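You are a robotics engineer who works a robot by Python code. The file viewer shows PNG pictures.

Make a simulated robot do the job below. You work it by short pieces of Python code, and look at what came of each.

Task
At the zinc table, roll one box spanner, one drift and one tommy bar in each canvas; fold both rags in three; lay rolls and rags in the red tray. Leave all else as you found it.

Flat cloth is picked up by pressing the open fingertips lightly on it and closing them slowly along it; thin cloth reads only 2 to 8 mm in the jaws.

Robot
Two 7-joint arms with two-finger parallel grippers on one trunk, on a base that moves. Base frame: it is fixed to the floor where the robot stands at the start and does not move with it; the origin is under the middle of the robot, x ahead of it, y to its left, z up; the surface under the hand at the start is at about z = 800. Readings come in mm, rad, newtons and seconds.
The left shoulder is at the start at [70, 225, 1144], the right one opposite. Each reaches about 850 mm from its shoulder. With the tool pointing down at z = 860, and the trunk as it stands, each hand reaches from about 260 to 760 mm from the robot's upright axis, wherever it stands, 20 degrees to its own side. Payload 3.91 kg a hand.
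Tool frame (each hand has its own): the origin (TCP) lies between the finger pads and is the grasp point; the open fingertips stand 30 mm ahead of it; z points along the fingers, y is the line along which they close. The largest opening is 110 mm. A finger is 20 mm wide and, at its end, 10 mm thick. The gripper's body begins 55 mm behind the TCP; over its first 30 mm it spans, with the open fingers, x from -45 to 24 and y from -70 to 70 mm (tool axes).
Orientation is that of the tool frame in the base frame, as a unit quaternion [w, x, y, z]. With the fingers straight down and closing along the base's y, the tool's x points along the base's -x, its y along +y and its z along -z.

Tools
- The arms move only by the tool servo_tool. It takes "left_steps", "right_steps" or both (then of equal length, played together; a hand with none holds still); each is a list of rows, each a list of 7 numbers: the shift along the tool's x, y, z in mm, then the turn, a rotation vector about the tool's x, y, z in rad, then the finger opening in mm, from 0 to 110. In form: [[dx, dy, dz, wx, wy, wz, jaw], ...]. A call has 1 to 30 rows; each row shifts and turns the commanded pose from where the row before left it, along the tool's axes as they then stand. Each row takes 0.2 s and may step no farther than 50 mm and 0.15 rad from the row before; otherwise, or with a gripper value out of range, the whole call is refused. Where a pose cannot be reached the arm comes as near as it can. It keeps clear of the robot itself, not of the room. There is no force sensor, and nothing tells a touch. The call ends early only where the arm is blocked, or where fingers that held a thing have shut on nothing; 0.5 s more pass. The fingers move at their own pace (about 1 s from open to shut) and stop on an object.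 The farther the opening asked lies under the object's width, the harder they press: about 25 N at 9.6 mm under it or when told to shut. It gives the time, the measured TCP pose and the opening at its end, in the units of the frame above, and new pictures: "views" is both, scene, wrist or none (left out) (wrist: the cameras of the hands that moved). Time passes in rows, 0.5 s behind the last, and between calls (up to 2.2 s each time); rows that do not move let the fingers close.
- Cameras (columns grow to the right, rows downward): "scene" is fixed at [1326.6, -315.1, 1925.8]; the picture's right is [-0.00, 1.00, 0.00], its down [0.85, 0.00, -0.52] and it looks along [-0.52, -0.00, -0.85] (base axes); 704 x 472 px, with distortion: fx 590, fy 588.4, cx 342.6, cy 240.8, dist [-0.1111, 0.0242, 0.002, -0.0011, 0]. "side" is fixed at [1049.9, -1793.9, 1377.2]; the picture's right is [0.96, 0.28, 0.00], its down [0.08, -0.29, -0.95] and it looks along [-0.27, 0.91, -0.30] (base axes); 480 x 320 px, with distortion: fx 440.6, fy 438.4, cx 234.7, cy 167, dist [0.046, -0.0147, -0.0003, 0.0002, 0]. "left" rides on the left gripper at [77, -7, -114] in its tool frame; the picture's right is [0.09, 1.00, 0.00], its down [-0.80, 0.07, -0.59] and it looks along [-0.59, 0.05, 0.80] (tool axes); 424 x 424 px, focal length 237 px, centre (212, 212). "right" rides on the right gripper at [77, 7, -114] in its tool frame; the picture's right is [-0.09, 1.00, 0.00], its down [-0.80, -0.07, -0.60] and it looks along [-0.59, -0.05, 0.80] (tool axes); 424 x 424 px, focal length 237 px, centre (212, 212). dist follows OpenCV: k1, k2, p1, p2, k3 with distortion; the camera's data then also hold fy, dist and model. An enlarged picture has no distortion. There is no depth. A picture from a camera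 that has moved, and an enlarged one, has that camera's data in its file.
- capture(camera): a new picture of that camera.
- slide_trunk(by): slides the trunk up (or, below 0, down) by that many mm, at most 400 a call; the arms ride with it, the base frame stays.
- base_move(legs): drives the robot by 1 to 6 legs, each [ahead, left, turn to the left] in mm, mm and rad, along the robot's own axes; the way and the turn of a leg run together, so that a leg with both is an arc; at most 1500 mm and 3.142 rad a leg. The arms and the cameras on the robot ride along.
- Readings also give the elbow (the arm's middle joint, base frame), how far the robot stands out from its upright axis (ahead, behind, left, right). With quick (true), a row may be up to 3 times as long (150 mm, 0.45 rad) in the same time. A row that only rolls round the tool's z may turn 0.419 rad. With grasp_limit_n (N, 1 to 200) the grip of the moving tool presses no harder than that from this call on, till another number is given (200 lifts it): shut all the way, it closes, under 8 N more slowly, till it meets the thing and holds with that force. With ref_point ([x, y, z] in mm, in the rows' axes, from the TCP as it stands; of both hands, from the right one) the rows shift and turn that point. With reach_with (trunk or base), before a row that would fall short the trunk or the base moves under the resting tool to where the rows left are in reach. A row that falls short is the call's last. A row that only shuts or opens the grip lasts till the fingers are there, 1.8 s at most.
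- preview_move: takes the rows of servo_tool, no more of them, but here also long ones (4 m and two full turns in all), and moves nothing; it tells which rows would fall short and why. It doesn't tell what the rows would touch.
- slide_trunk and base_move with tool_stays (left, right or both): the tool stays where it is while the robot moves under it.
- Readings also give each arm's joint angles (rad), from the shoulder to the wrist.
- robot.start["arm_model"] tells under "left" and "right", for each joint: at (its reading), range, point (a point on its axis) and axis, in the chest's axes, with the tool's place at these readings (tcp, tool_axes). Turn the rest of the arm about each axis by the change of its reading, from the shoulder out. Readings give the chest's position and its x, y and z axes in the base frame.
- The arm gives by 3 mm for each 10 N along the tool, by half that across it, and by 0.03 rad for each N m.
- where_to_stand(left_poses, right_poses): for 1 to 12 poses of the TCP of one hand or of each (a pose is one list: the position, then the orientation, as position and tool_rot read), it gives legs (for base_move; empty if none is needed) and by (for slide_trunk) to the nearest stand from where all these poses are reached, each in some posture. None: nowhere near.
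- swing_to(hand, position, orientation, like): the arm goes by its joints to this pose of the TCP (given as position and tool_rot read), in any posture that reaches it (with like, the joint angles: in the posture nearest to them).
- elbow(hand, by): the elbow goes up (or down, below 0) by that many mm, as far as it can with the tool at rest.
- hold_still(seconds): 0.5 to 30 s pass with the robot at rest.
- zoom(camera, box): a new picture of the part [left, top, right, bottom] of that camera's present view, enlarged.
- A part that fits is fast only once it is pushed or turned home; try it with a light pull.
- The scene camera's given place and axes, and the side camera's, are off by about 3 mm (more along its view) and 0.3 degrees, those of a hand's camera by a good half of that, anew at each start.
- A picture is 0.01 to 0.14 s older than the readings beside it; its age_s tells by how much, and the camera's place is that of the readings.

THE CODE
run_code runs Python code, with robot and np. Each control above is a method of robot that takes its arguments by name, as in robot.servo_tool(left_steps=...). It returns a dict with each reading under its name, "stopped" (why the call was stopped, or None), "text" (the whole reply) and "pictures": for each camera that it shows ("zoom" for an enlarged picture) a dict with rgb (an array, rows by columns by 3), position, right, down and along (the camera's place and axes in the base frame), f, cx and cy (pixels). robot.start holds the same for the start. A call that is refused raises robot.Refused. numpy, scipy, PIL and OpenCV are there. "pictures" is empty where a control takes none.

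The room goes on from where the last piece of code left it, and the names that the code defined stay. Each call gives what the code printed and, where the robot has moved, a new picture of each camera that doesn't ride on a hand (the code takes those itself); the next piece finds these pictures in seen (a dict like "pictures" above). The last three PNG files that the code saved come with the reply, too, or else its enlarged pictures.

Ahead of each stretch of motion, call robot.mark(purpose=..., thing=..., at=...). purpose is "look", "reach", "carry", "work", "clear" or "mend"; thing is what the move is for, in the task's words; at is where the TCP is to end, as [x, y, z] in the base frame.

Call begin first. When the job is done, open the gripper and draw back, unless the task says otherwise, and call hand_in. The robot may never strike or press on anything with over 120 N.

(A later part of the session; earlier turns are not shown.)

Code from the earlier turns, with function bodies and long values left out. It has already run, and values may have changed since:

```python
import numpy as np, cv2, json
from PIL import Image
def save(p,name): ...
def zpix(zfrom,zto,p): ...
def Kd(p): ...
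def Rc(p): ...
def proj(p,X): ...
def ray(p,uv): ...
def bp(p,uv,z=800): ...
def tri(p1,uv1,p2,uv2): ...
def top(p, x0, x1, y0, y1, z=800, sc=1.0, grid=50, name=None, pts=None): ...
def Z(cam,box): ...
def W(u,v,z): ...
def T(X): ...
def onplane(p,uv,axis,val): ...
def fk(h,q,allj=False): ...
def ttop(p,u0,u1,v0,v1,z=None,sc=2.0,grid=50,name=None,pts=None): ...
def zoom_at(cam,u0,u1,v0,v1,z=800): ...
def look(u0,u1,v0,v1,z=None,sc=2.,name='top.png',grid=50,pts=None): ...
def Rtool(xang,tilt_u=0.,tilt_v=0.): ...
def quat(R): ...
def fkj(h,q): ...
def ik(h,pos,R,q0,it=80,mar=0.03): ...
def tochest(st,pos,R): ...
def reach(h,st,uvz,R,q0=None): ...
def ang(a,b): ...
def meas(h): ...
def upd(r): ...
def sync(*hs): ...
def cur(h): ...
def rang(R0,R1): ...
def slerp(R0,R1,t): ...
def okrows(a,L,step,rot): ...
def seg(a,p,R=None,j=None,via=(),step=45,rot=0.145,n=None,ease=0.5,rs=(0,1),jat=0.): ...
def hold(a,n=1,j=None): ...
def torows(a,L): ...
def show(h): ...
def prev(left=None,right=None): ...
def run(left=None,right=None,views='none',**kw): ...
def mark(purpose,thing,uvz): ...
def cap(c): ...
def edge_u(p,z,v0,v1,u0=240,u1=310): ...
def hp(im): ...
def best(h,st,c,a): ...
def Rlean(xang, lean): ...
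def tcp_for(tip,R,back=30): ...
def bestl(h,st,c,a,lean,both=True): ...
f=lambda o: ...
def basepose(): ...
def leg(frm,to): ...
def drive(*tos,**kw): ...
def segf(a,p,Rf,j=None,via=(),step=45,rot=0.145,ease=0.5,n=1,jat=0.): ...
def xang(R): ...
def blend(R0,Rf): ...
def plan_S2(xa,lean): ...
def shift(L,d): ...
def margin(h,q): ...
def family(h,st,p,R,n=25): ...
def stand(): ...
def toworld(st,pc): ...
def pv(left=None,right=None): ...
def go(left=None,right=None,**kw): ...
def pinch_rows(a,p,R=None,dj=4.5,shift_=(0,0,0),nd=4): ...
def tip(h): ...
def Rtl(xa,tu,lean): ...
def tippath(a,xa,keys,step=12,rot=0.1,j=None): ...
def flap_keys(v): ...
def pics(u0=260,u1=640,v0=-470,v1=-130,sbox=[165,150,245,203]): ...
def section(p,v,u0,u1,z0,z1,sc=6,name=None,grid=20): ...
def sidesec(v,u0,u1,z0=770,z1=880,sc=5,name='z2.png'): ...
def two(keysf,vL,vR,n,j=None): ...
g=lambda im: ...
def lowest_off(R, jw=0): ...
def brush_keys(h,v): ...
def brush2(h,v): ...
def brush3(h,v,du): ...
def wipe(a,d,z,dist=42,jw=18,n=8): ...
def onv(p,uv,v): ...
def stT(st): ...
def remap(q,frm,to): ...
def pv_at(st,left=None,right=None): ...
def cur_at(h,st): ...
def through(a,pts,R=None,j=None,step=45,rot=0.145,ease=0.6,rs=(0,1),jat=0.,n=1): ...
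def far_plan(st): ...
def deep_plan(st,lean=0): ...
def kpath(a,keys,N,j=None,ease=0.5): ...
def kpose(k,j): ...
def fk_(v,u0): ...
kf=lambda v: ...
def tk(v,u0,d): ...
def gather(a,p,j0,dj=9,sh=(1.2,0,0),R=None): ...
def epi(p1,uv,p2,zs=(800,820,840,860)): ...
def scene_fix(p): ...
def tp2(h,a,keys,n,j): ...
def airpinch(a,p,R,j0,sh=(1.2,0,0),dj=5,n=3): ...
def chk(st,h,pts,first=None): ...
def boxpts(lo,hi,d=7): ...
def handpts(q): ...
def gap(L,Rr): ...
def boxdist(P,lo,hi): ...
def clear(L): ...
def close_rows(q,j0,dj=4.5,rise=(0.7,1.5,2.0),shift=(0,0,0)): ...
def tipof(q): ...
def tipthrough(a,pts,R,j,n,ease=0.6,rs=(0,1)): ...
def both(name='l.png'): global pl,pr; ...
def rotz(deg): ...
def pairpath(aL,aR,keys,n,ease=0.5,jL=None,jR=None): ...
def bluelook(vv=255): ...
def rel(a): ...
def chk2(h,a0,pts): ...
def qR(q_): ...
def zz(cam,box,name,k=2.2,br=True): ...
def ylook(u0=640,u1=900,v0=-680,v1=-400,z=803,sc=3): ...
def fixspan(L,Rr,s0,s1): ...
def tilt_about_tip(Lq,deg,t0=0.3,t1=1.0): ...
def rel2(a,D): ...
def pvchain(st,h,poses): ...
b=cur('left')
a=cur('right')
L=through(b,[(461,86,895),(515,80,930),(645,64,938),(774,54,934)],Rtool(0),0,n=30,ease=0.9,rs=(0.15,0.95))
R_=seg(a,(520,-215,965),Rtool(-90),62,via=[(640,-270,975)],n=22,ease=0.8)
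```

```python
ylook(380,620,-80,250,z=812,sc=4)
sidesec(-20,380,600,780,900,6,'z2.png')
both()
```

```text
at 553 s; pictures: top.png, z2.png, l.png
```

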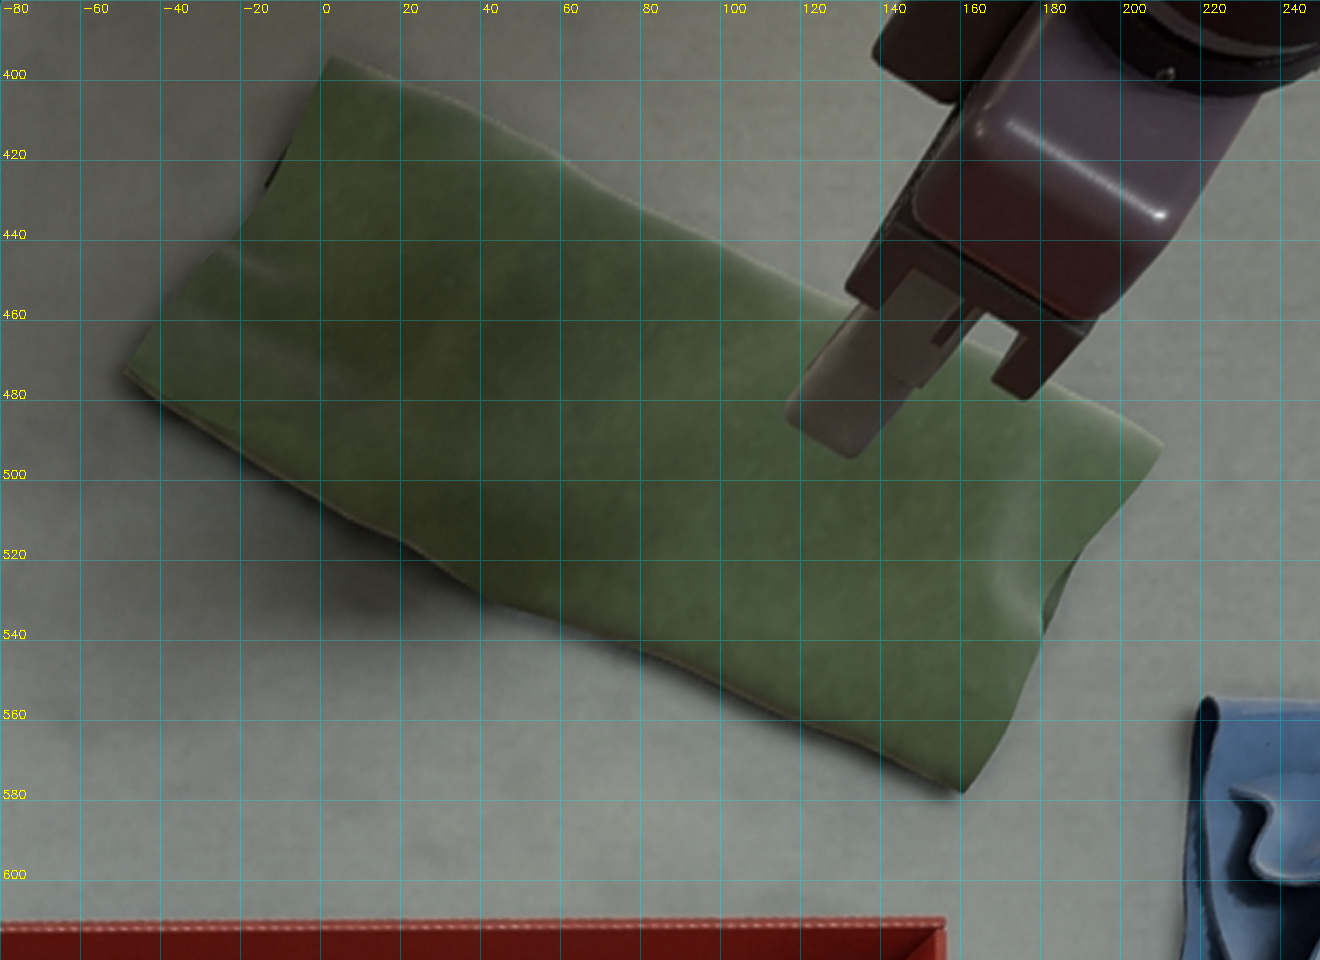

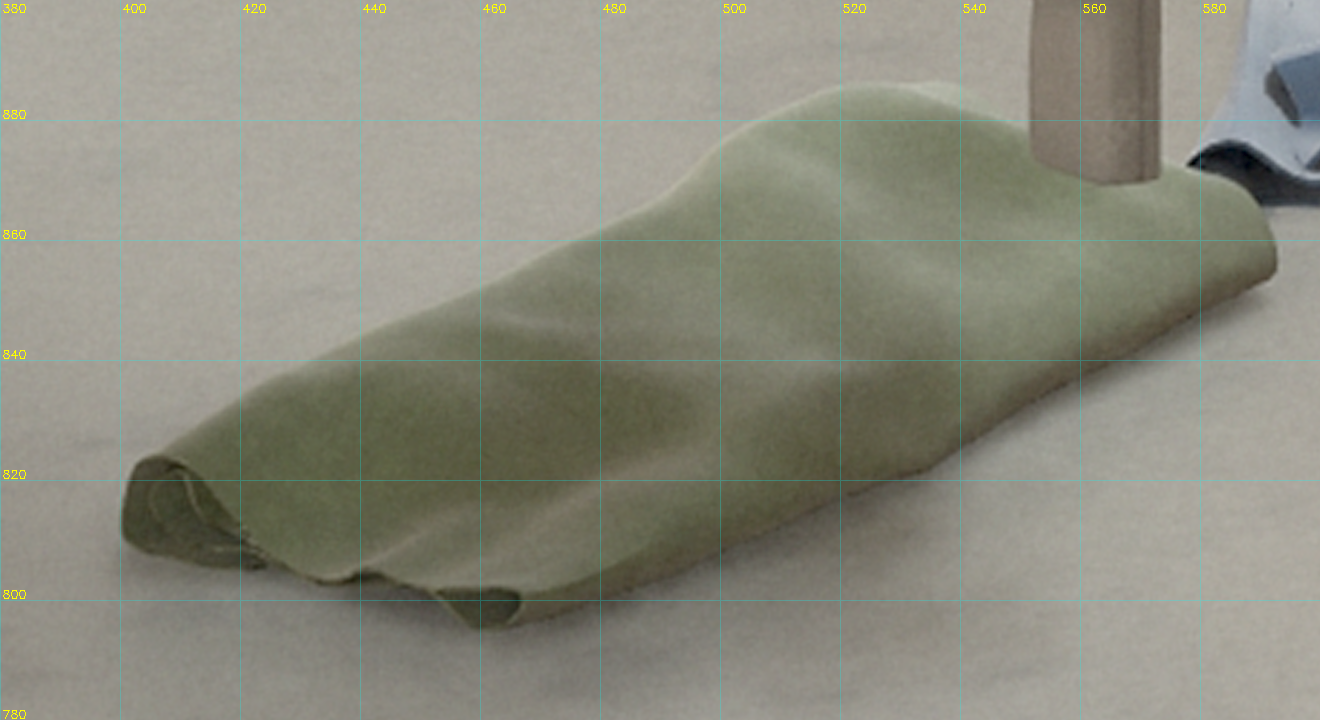

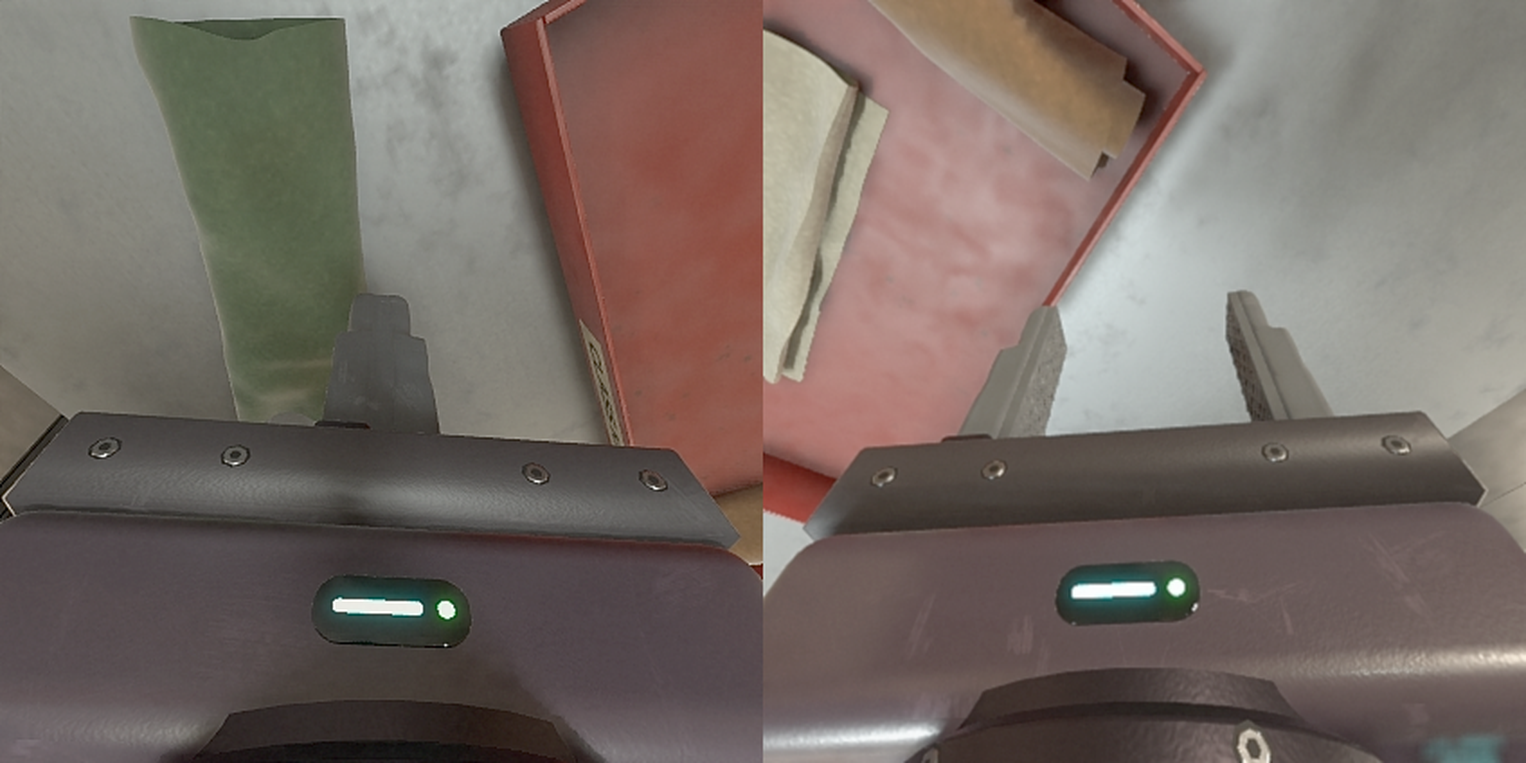

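```python
sidesec(-20,385,485,785,840,13,'z2.png')
zz('left',[60,0,210,80],'z1.png',k=2.0)
zz('scene',[480,145,540,205],'z3.png',k=1.6)
```

```text
at 553 s; pictures: z2.png, z1.png, z3.png
```

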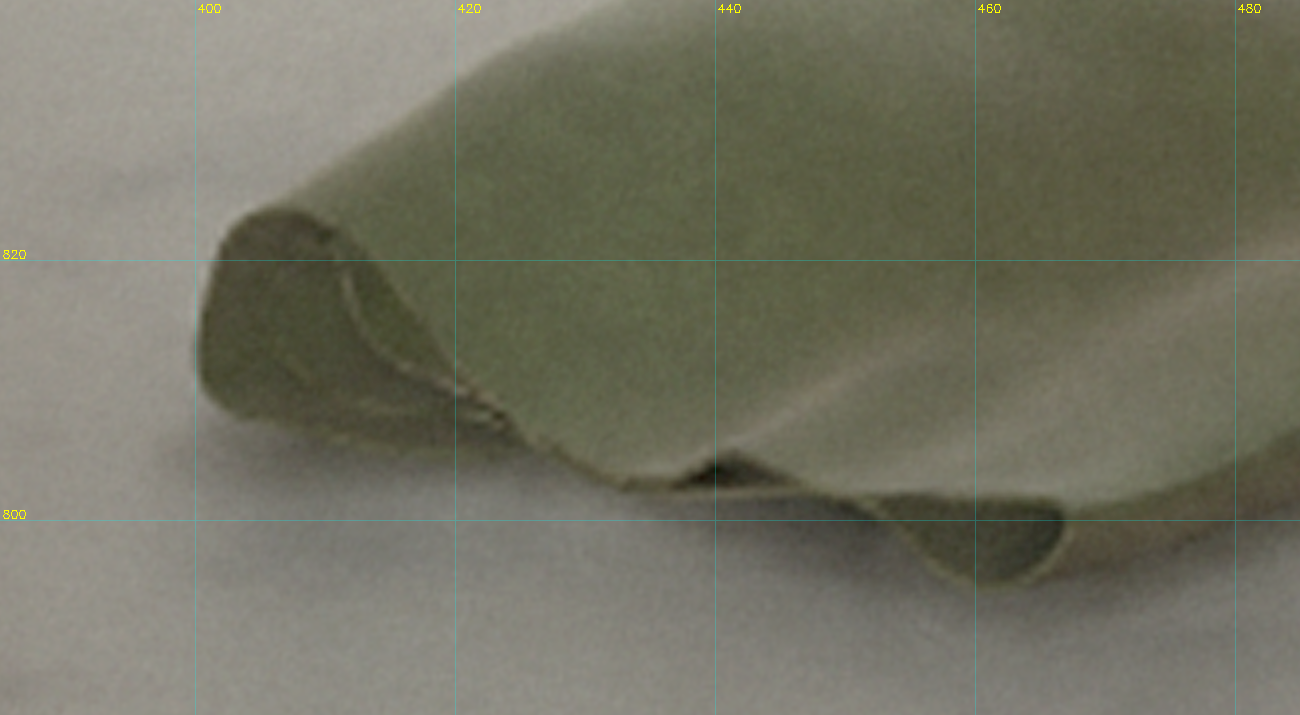

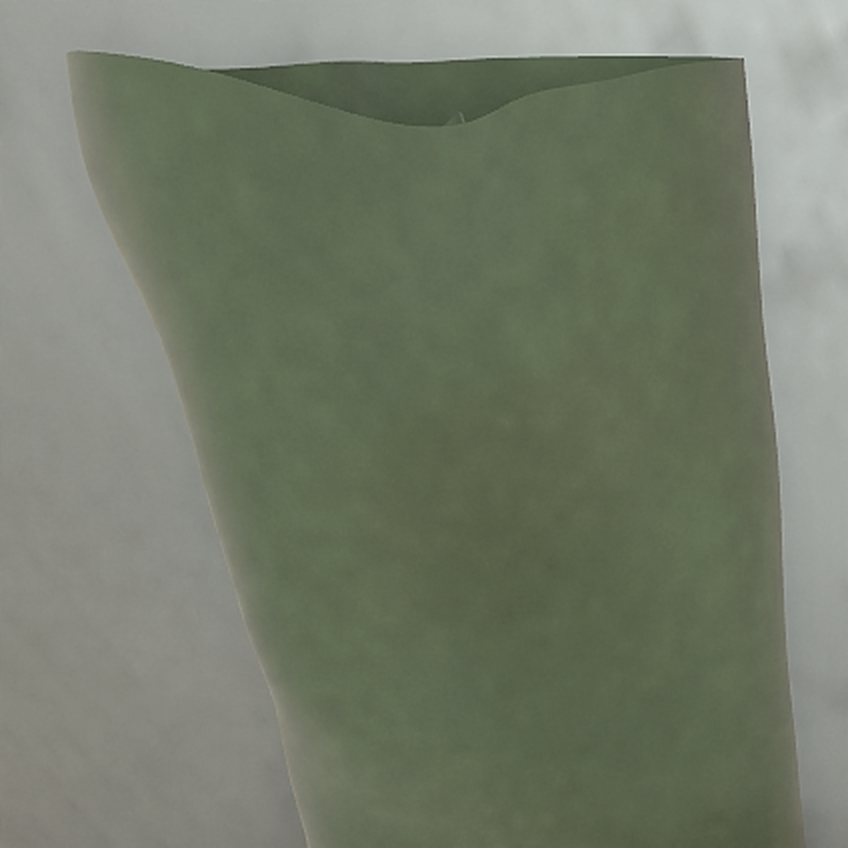

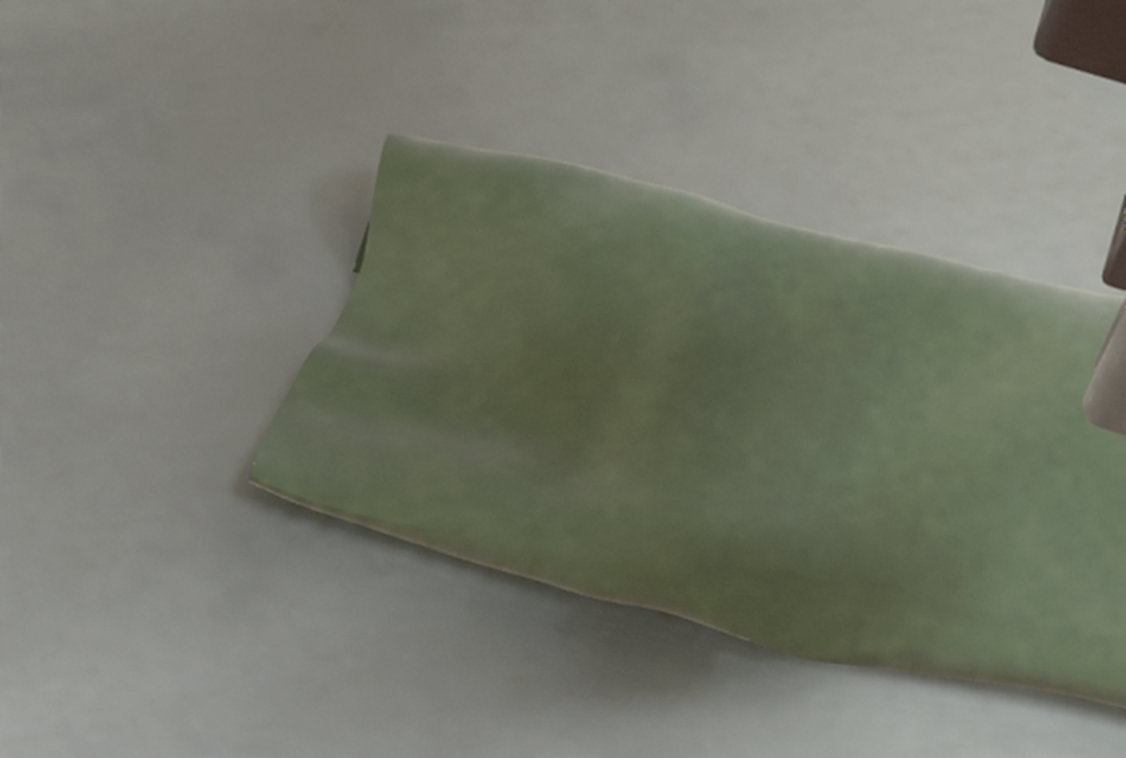

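```python
p_=Z('left',[40,0,300,260])
ttop(p_,380,620,-60,240,808,4.5,10,'top.png')
im=np.array(Image.open('top.png').convert('RGB')).astype(float)
im=np.clip((im/255)**0.8*330,0,255).astype('uint8'); Image.fromarray(im).save('top.png')
s_=Z('scene',[475,140,600,225]); 
a_=s_['rgb'].astype(float); l_=a_[...,1]; 
import cv2
l_=cv2.GaussianBlur(l_,(0,0),3)
Image.fromarray(np.clip((l_-50)*4,0,255).astype('uint8')).resize((int(l_.shape[1]*1.8),int(l_.shape[0]*1.8))).save('z1.png')
```

```text
at 553 s; pictures: top.png, z1.png
```

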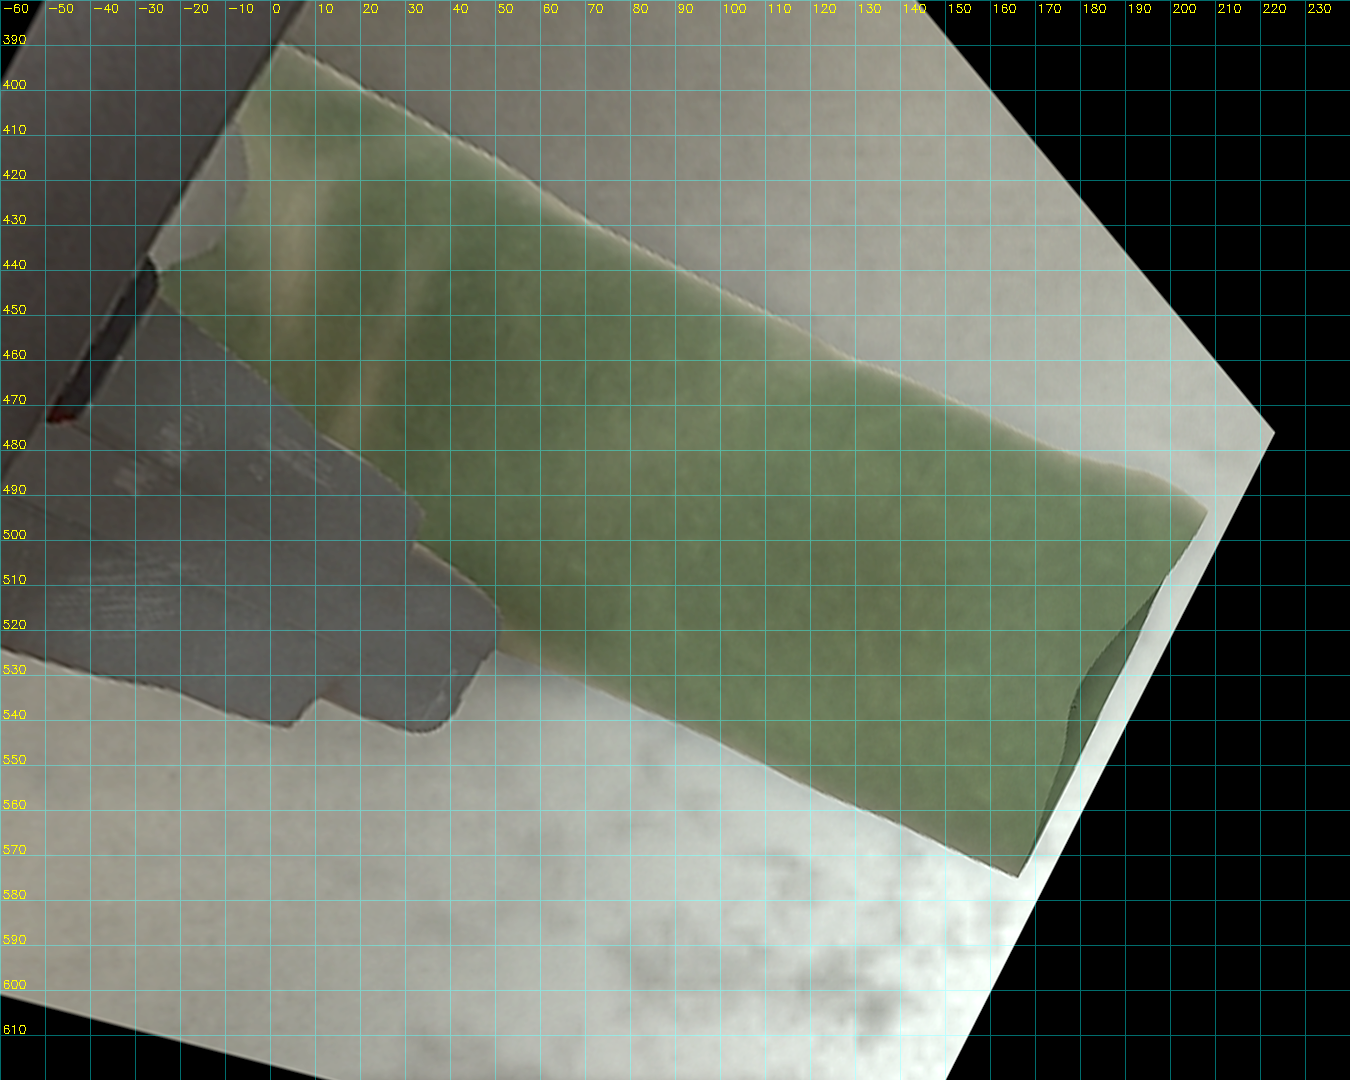

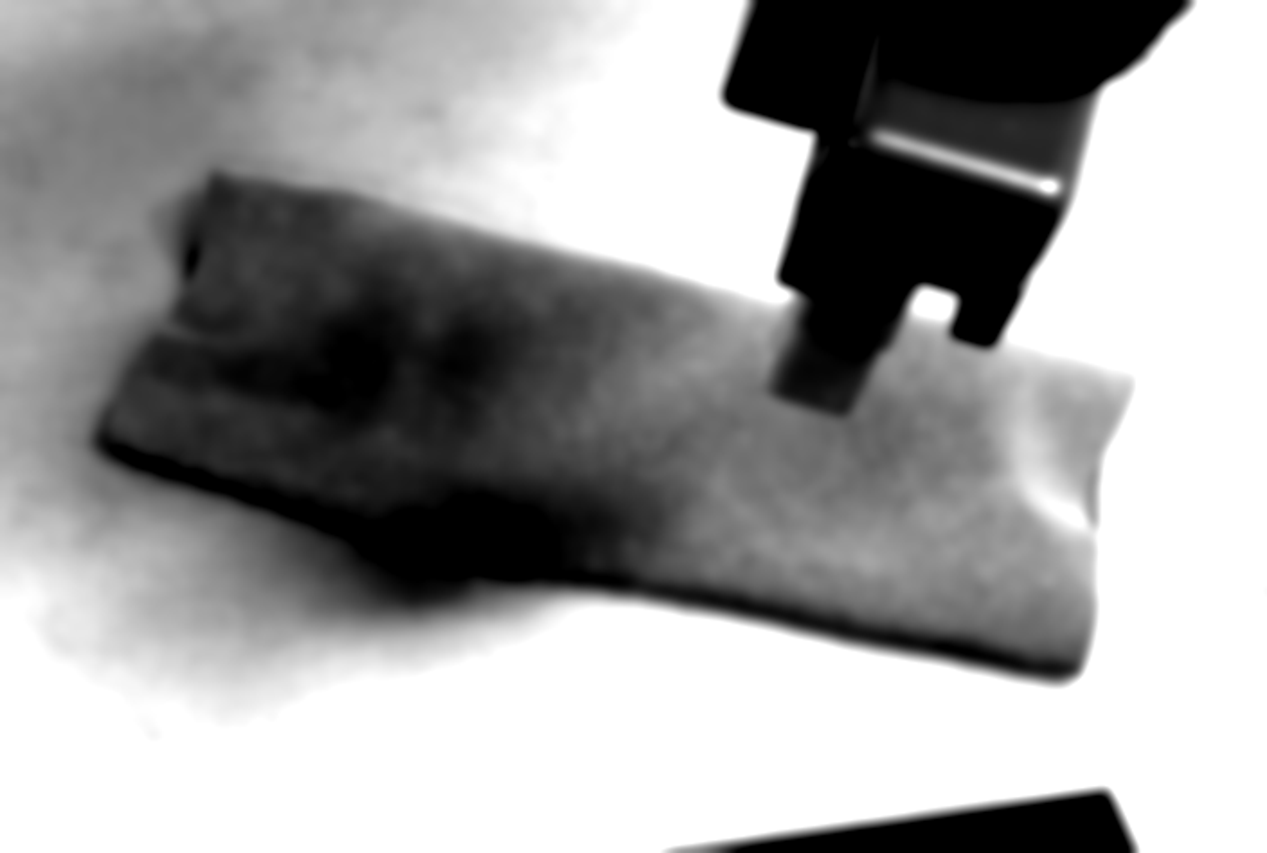

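```python
b=cur('left'); a=cur('right')
b=(b[0],b[1],0.)
mark('mend','green roll',(491,92,831))
L=through(b,[(505,88,915),(491,92,875),(491,92,830.7)],Rtool(64.5),107,n=14,ease=0.7,rs=(0,0.6))
R_=seg(a,(520,-215,965),Rtool(-90),62,n=12,ease=0.7)
q=L[-1]
L+= [(q[0],q[1],float(j)) for j in np.arange(102,41,-5)]
print(len(L),min(gap(L,R_)))
r=go(left=L,right=R_)
both()
sidesec(-20,380,600,780,900,6,'z2.png')
ylook(380,620,-80,250,z=812,sc=4)
```

```text
27 183
left uvz [491.1  92.3 830.9] err [0.1 0.3 0.2] rerr 0.004 w 42.9 q [ 1.68  0.82 -2.16  2.1  -1.09 -0.18  0.77]
right uvz [ 521.1 -214.8  965.8] err [1.1 0.2 0.8] rerr 0.005 w 62.1 q [ 1.97  0.61 -1.96  2.1  -1.27  0.2   1.45]
at 568 s; pictures: scene, side, l.png, z2.png, top.png
```

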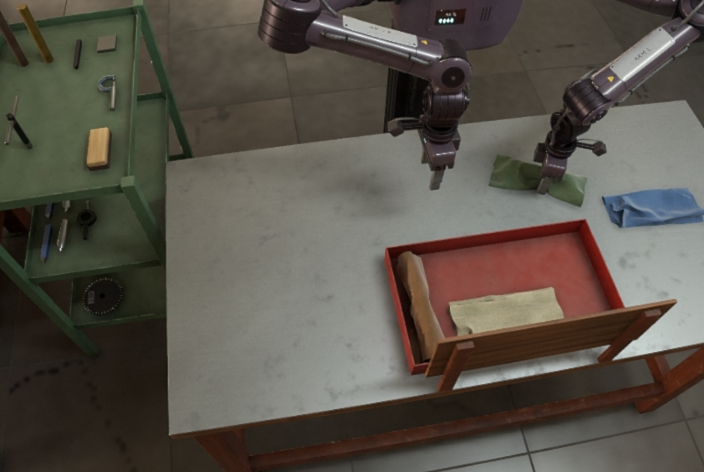

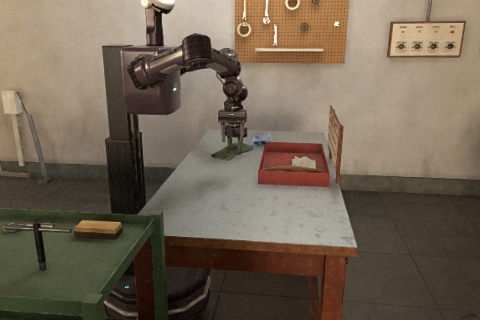

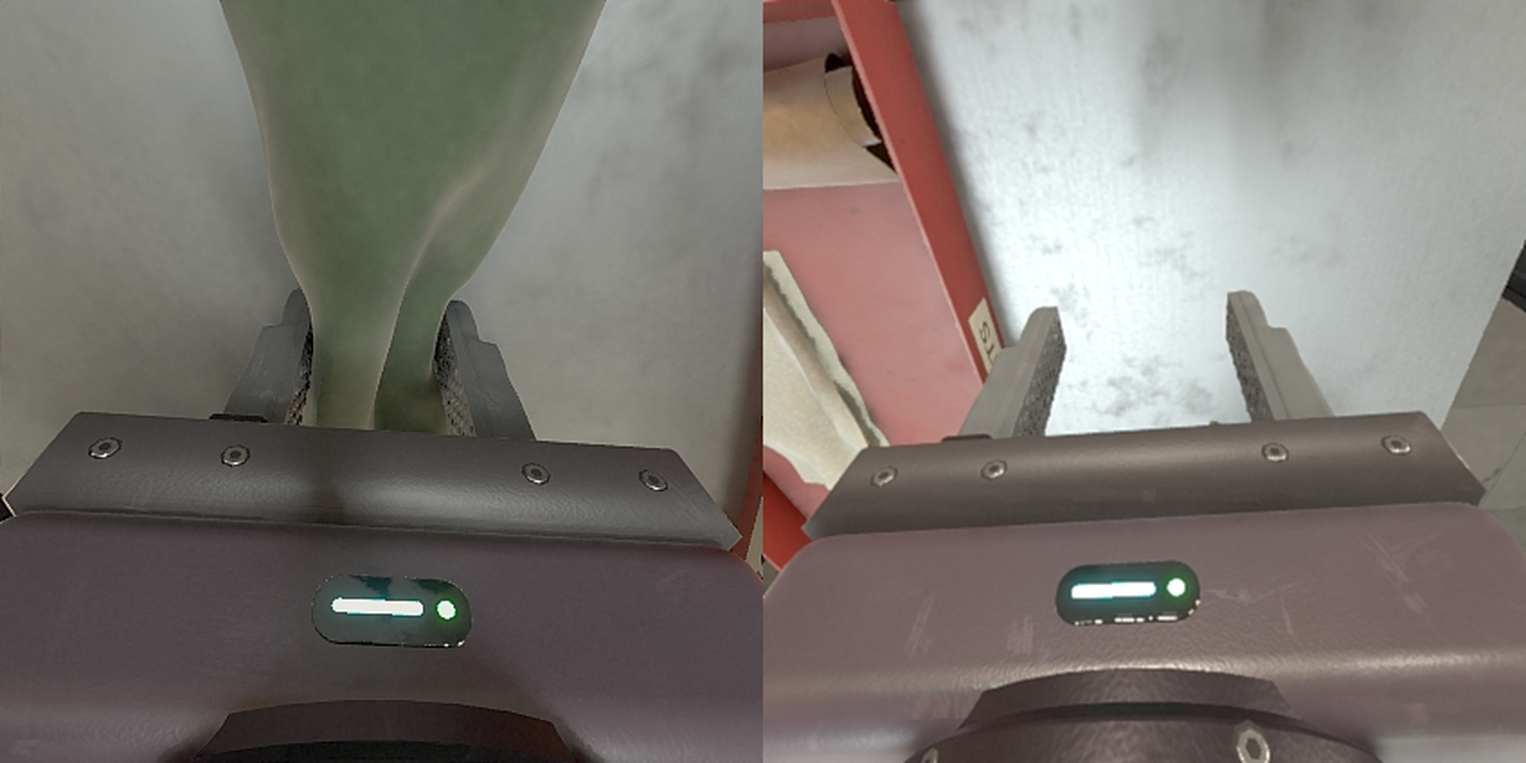

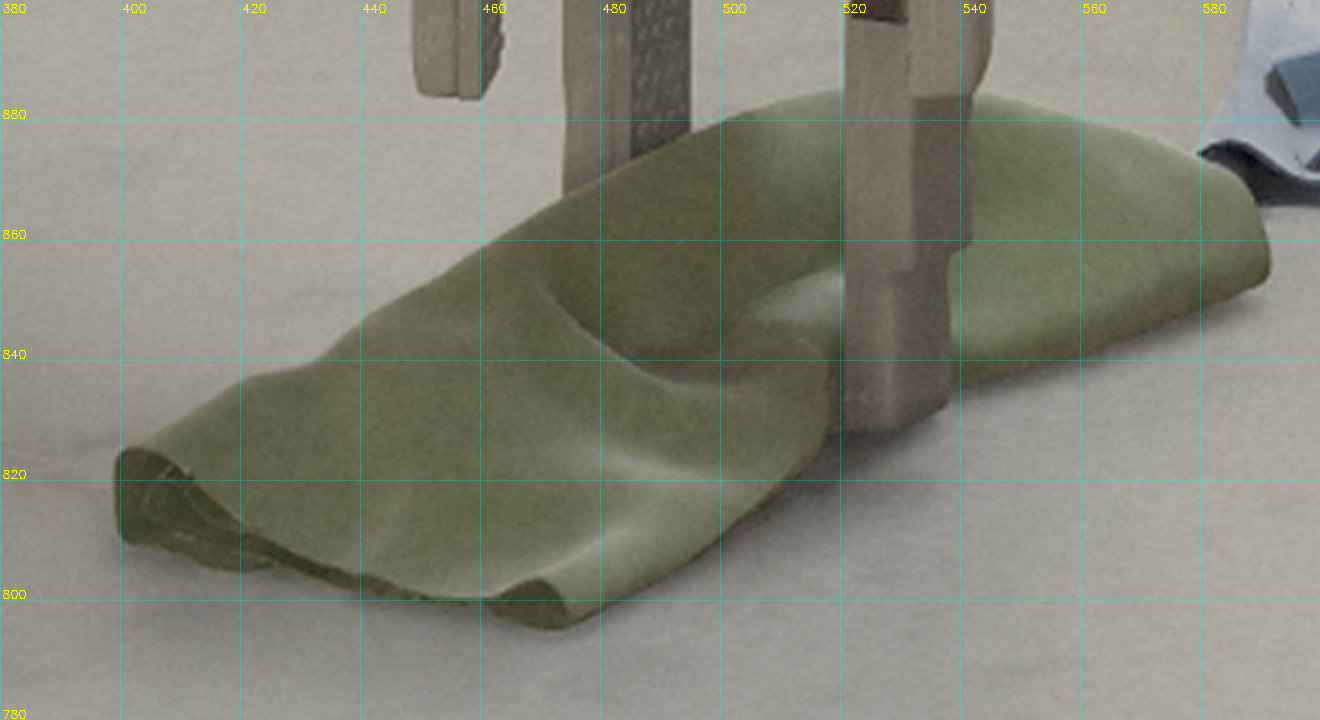

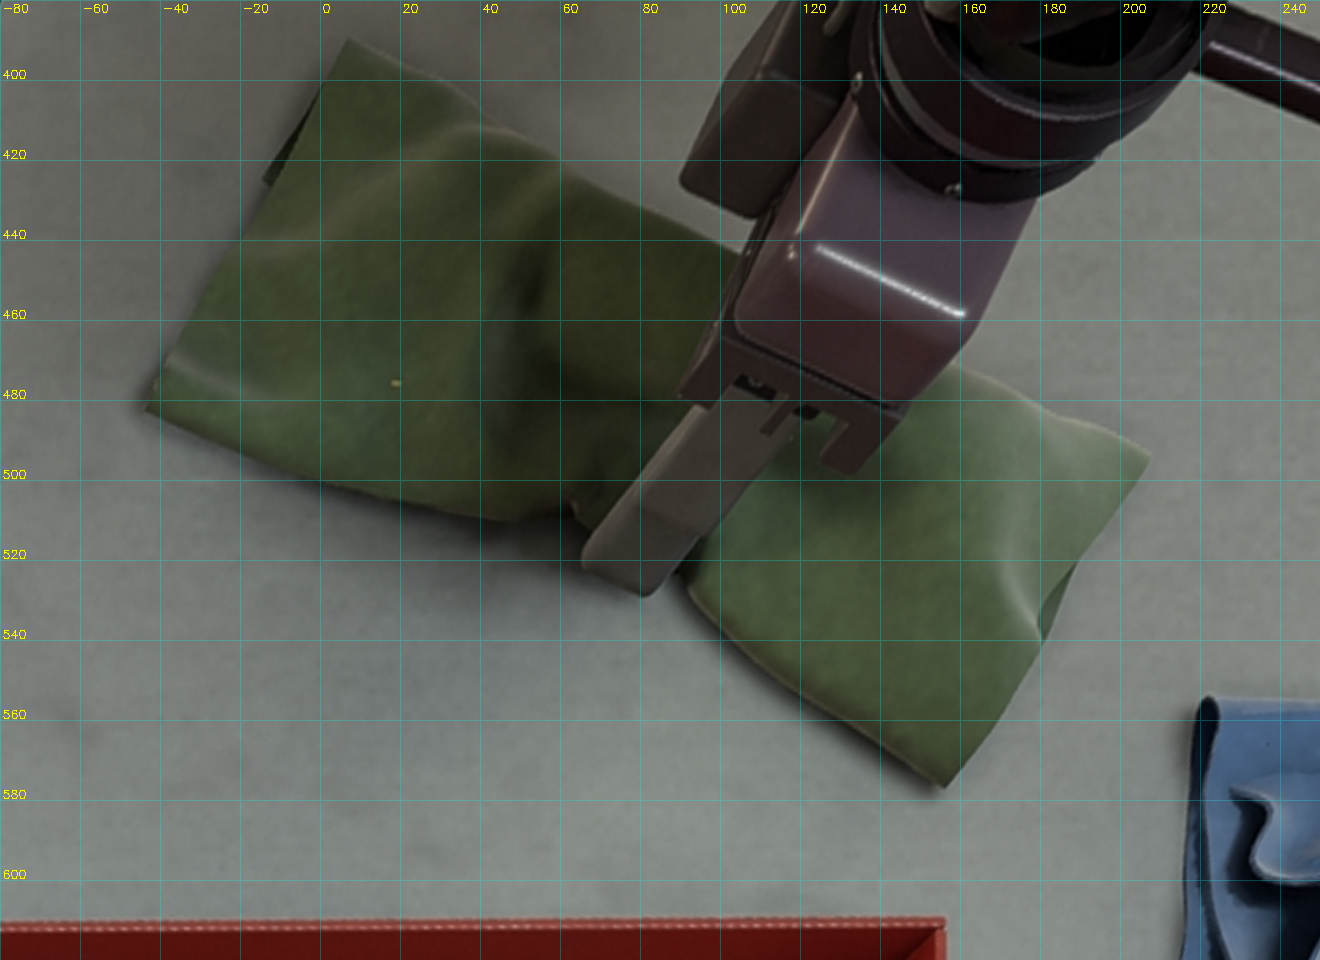

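```python
b=cur('left')
L=[(b[0],b[1],float(j)) for j in (38,34,30,26,22)]+[(b[0],b[1],0.)]
r=go(left=L)
both()
sidesec(-20,380,600,780,900,6,'z2.png')
ylook(380,620,-80,250,z=812,sc=4)
```

```text
left uvz [490.7  92.1 830.6] err [-0.3  0.1 -0.1] rerr 0.006 w 31.2 q [ 1.68  0.82 -2.16  2.1  -1.09 -0.19  0.78]
at 570 s; pictures: scene, side, l.png, z2.png, top.png
```

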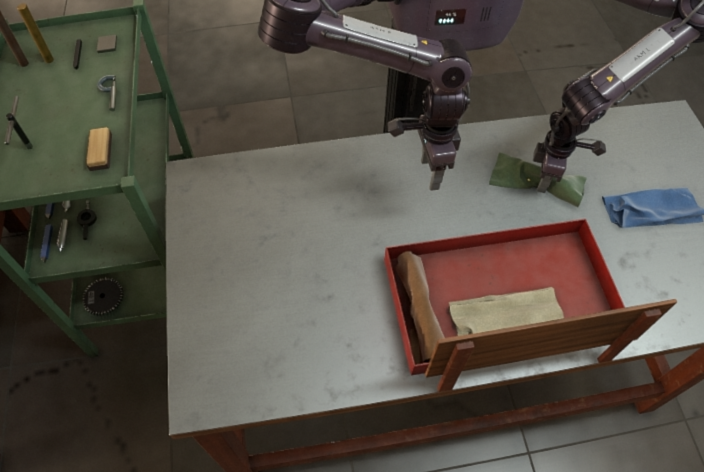

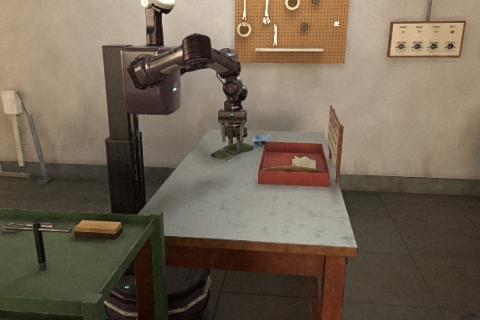

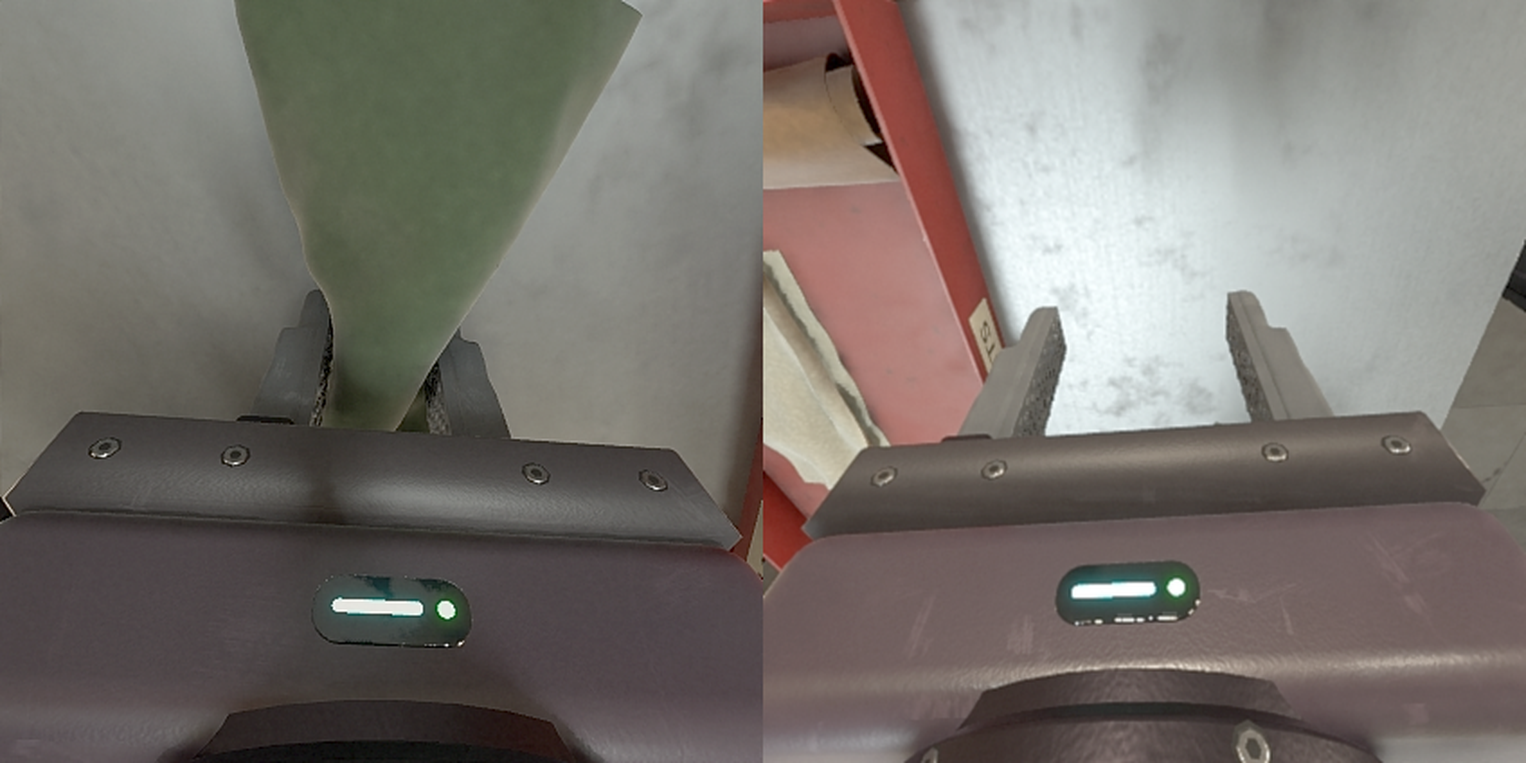

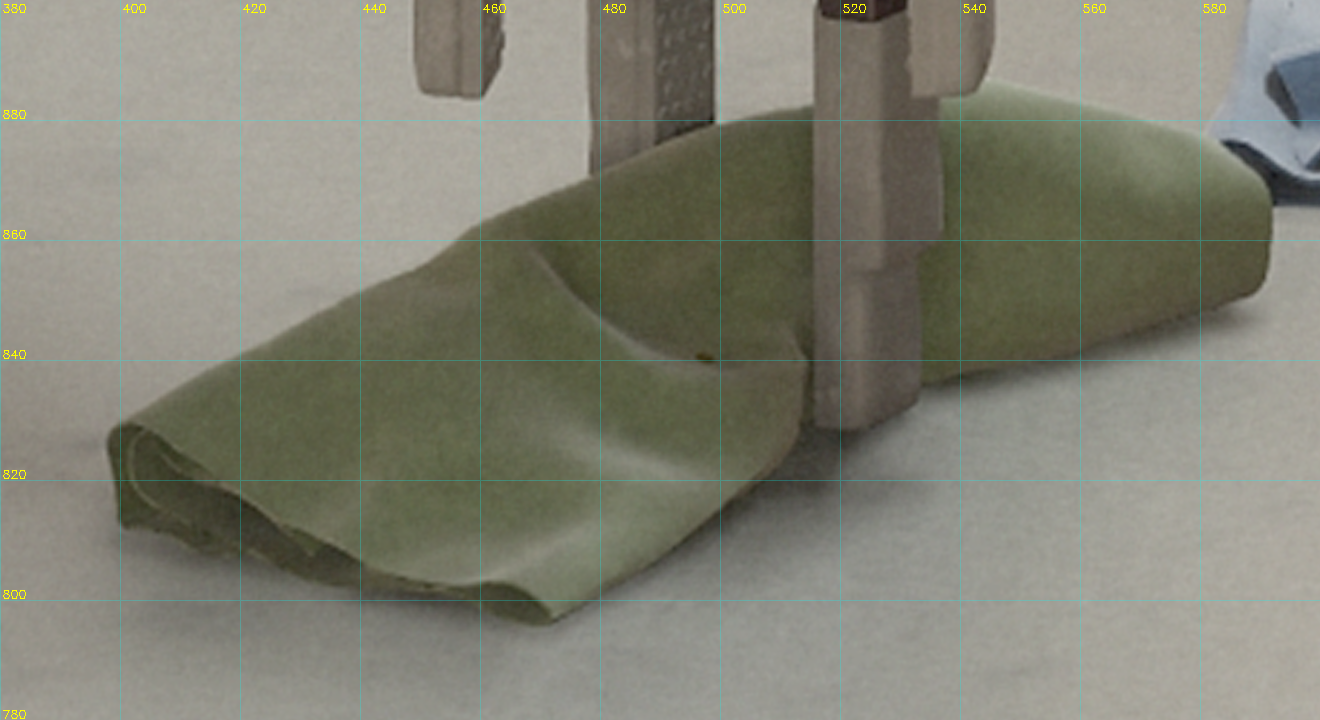

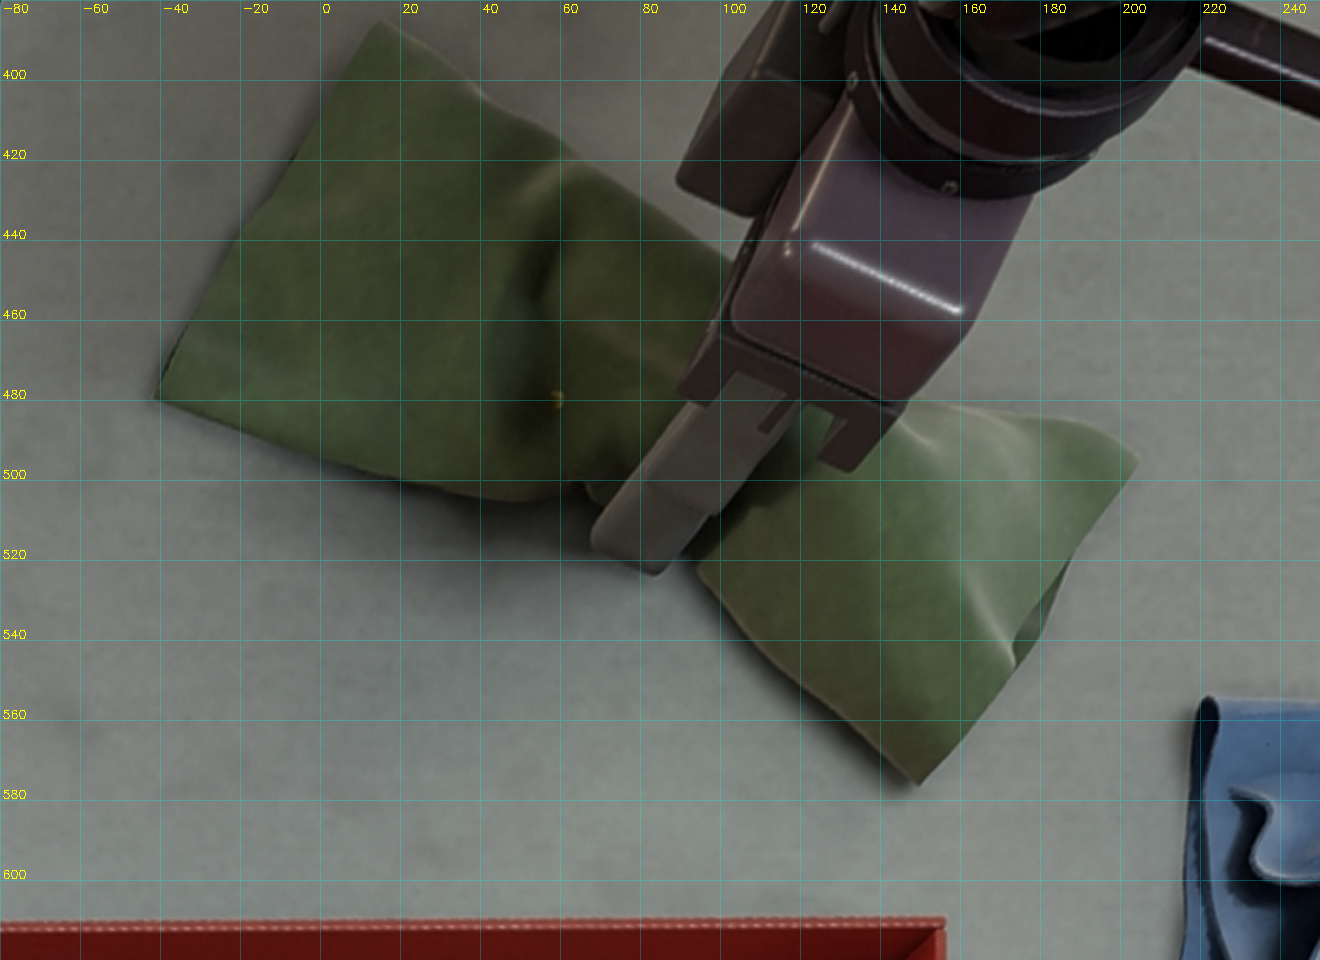

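```python
b=cur('left')
L=[(b[0]+np.array([0,0,1.4*i]),b[1],0.) for i in range(1,9)]
r=go(left=L)
for i in range(4):
    r=upd(robot.hold_still(seconds=2.5)); w=r['left_width']; print(r['clock'],w)
    if w<28: break
both()
sidesec(-20,380,600,780,900,6,'z2.png')
ylook(380,620,-80,250,z=812,sc=4)
```

```text
left uvz [490.9  91.9 842.2] err [-0.1 -0.1  0.3] rerr 0.006 w 31.2 q [ 1.7   0.83 -2.14  2.12 -1.11 -0.17  0.79]
574.6 31.1
577.1 31.1
579.6 31.1
582.1 31.1
at 584 s; pictures: scene, side, l.png, z2.png, top.png
```

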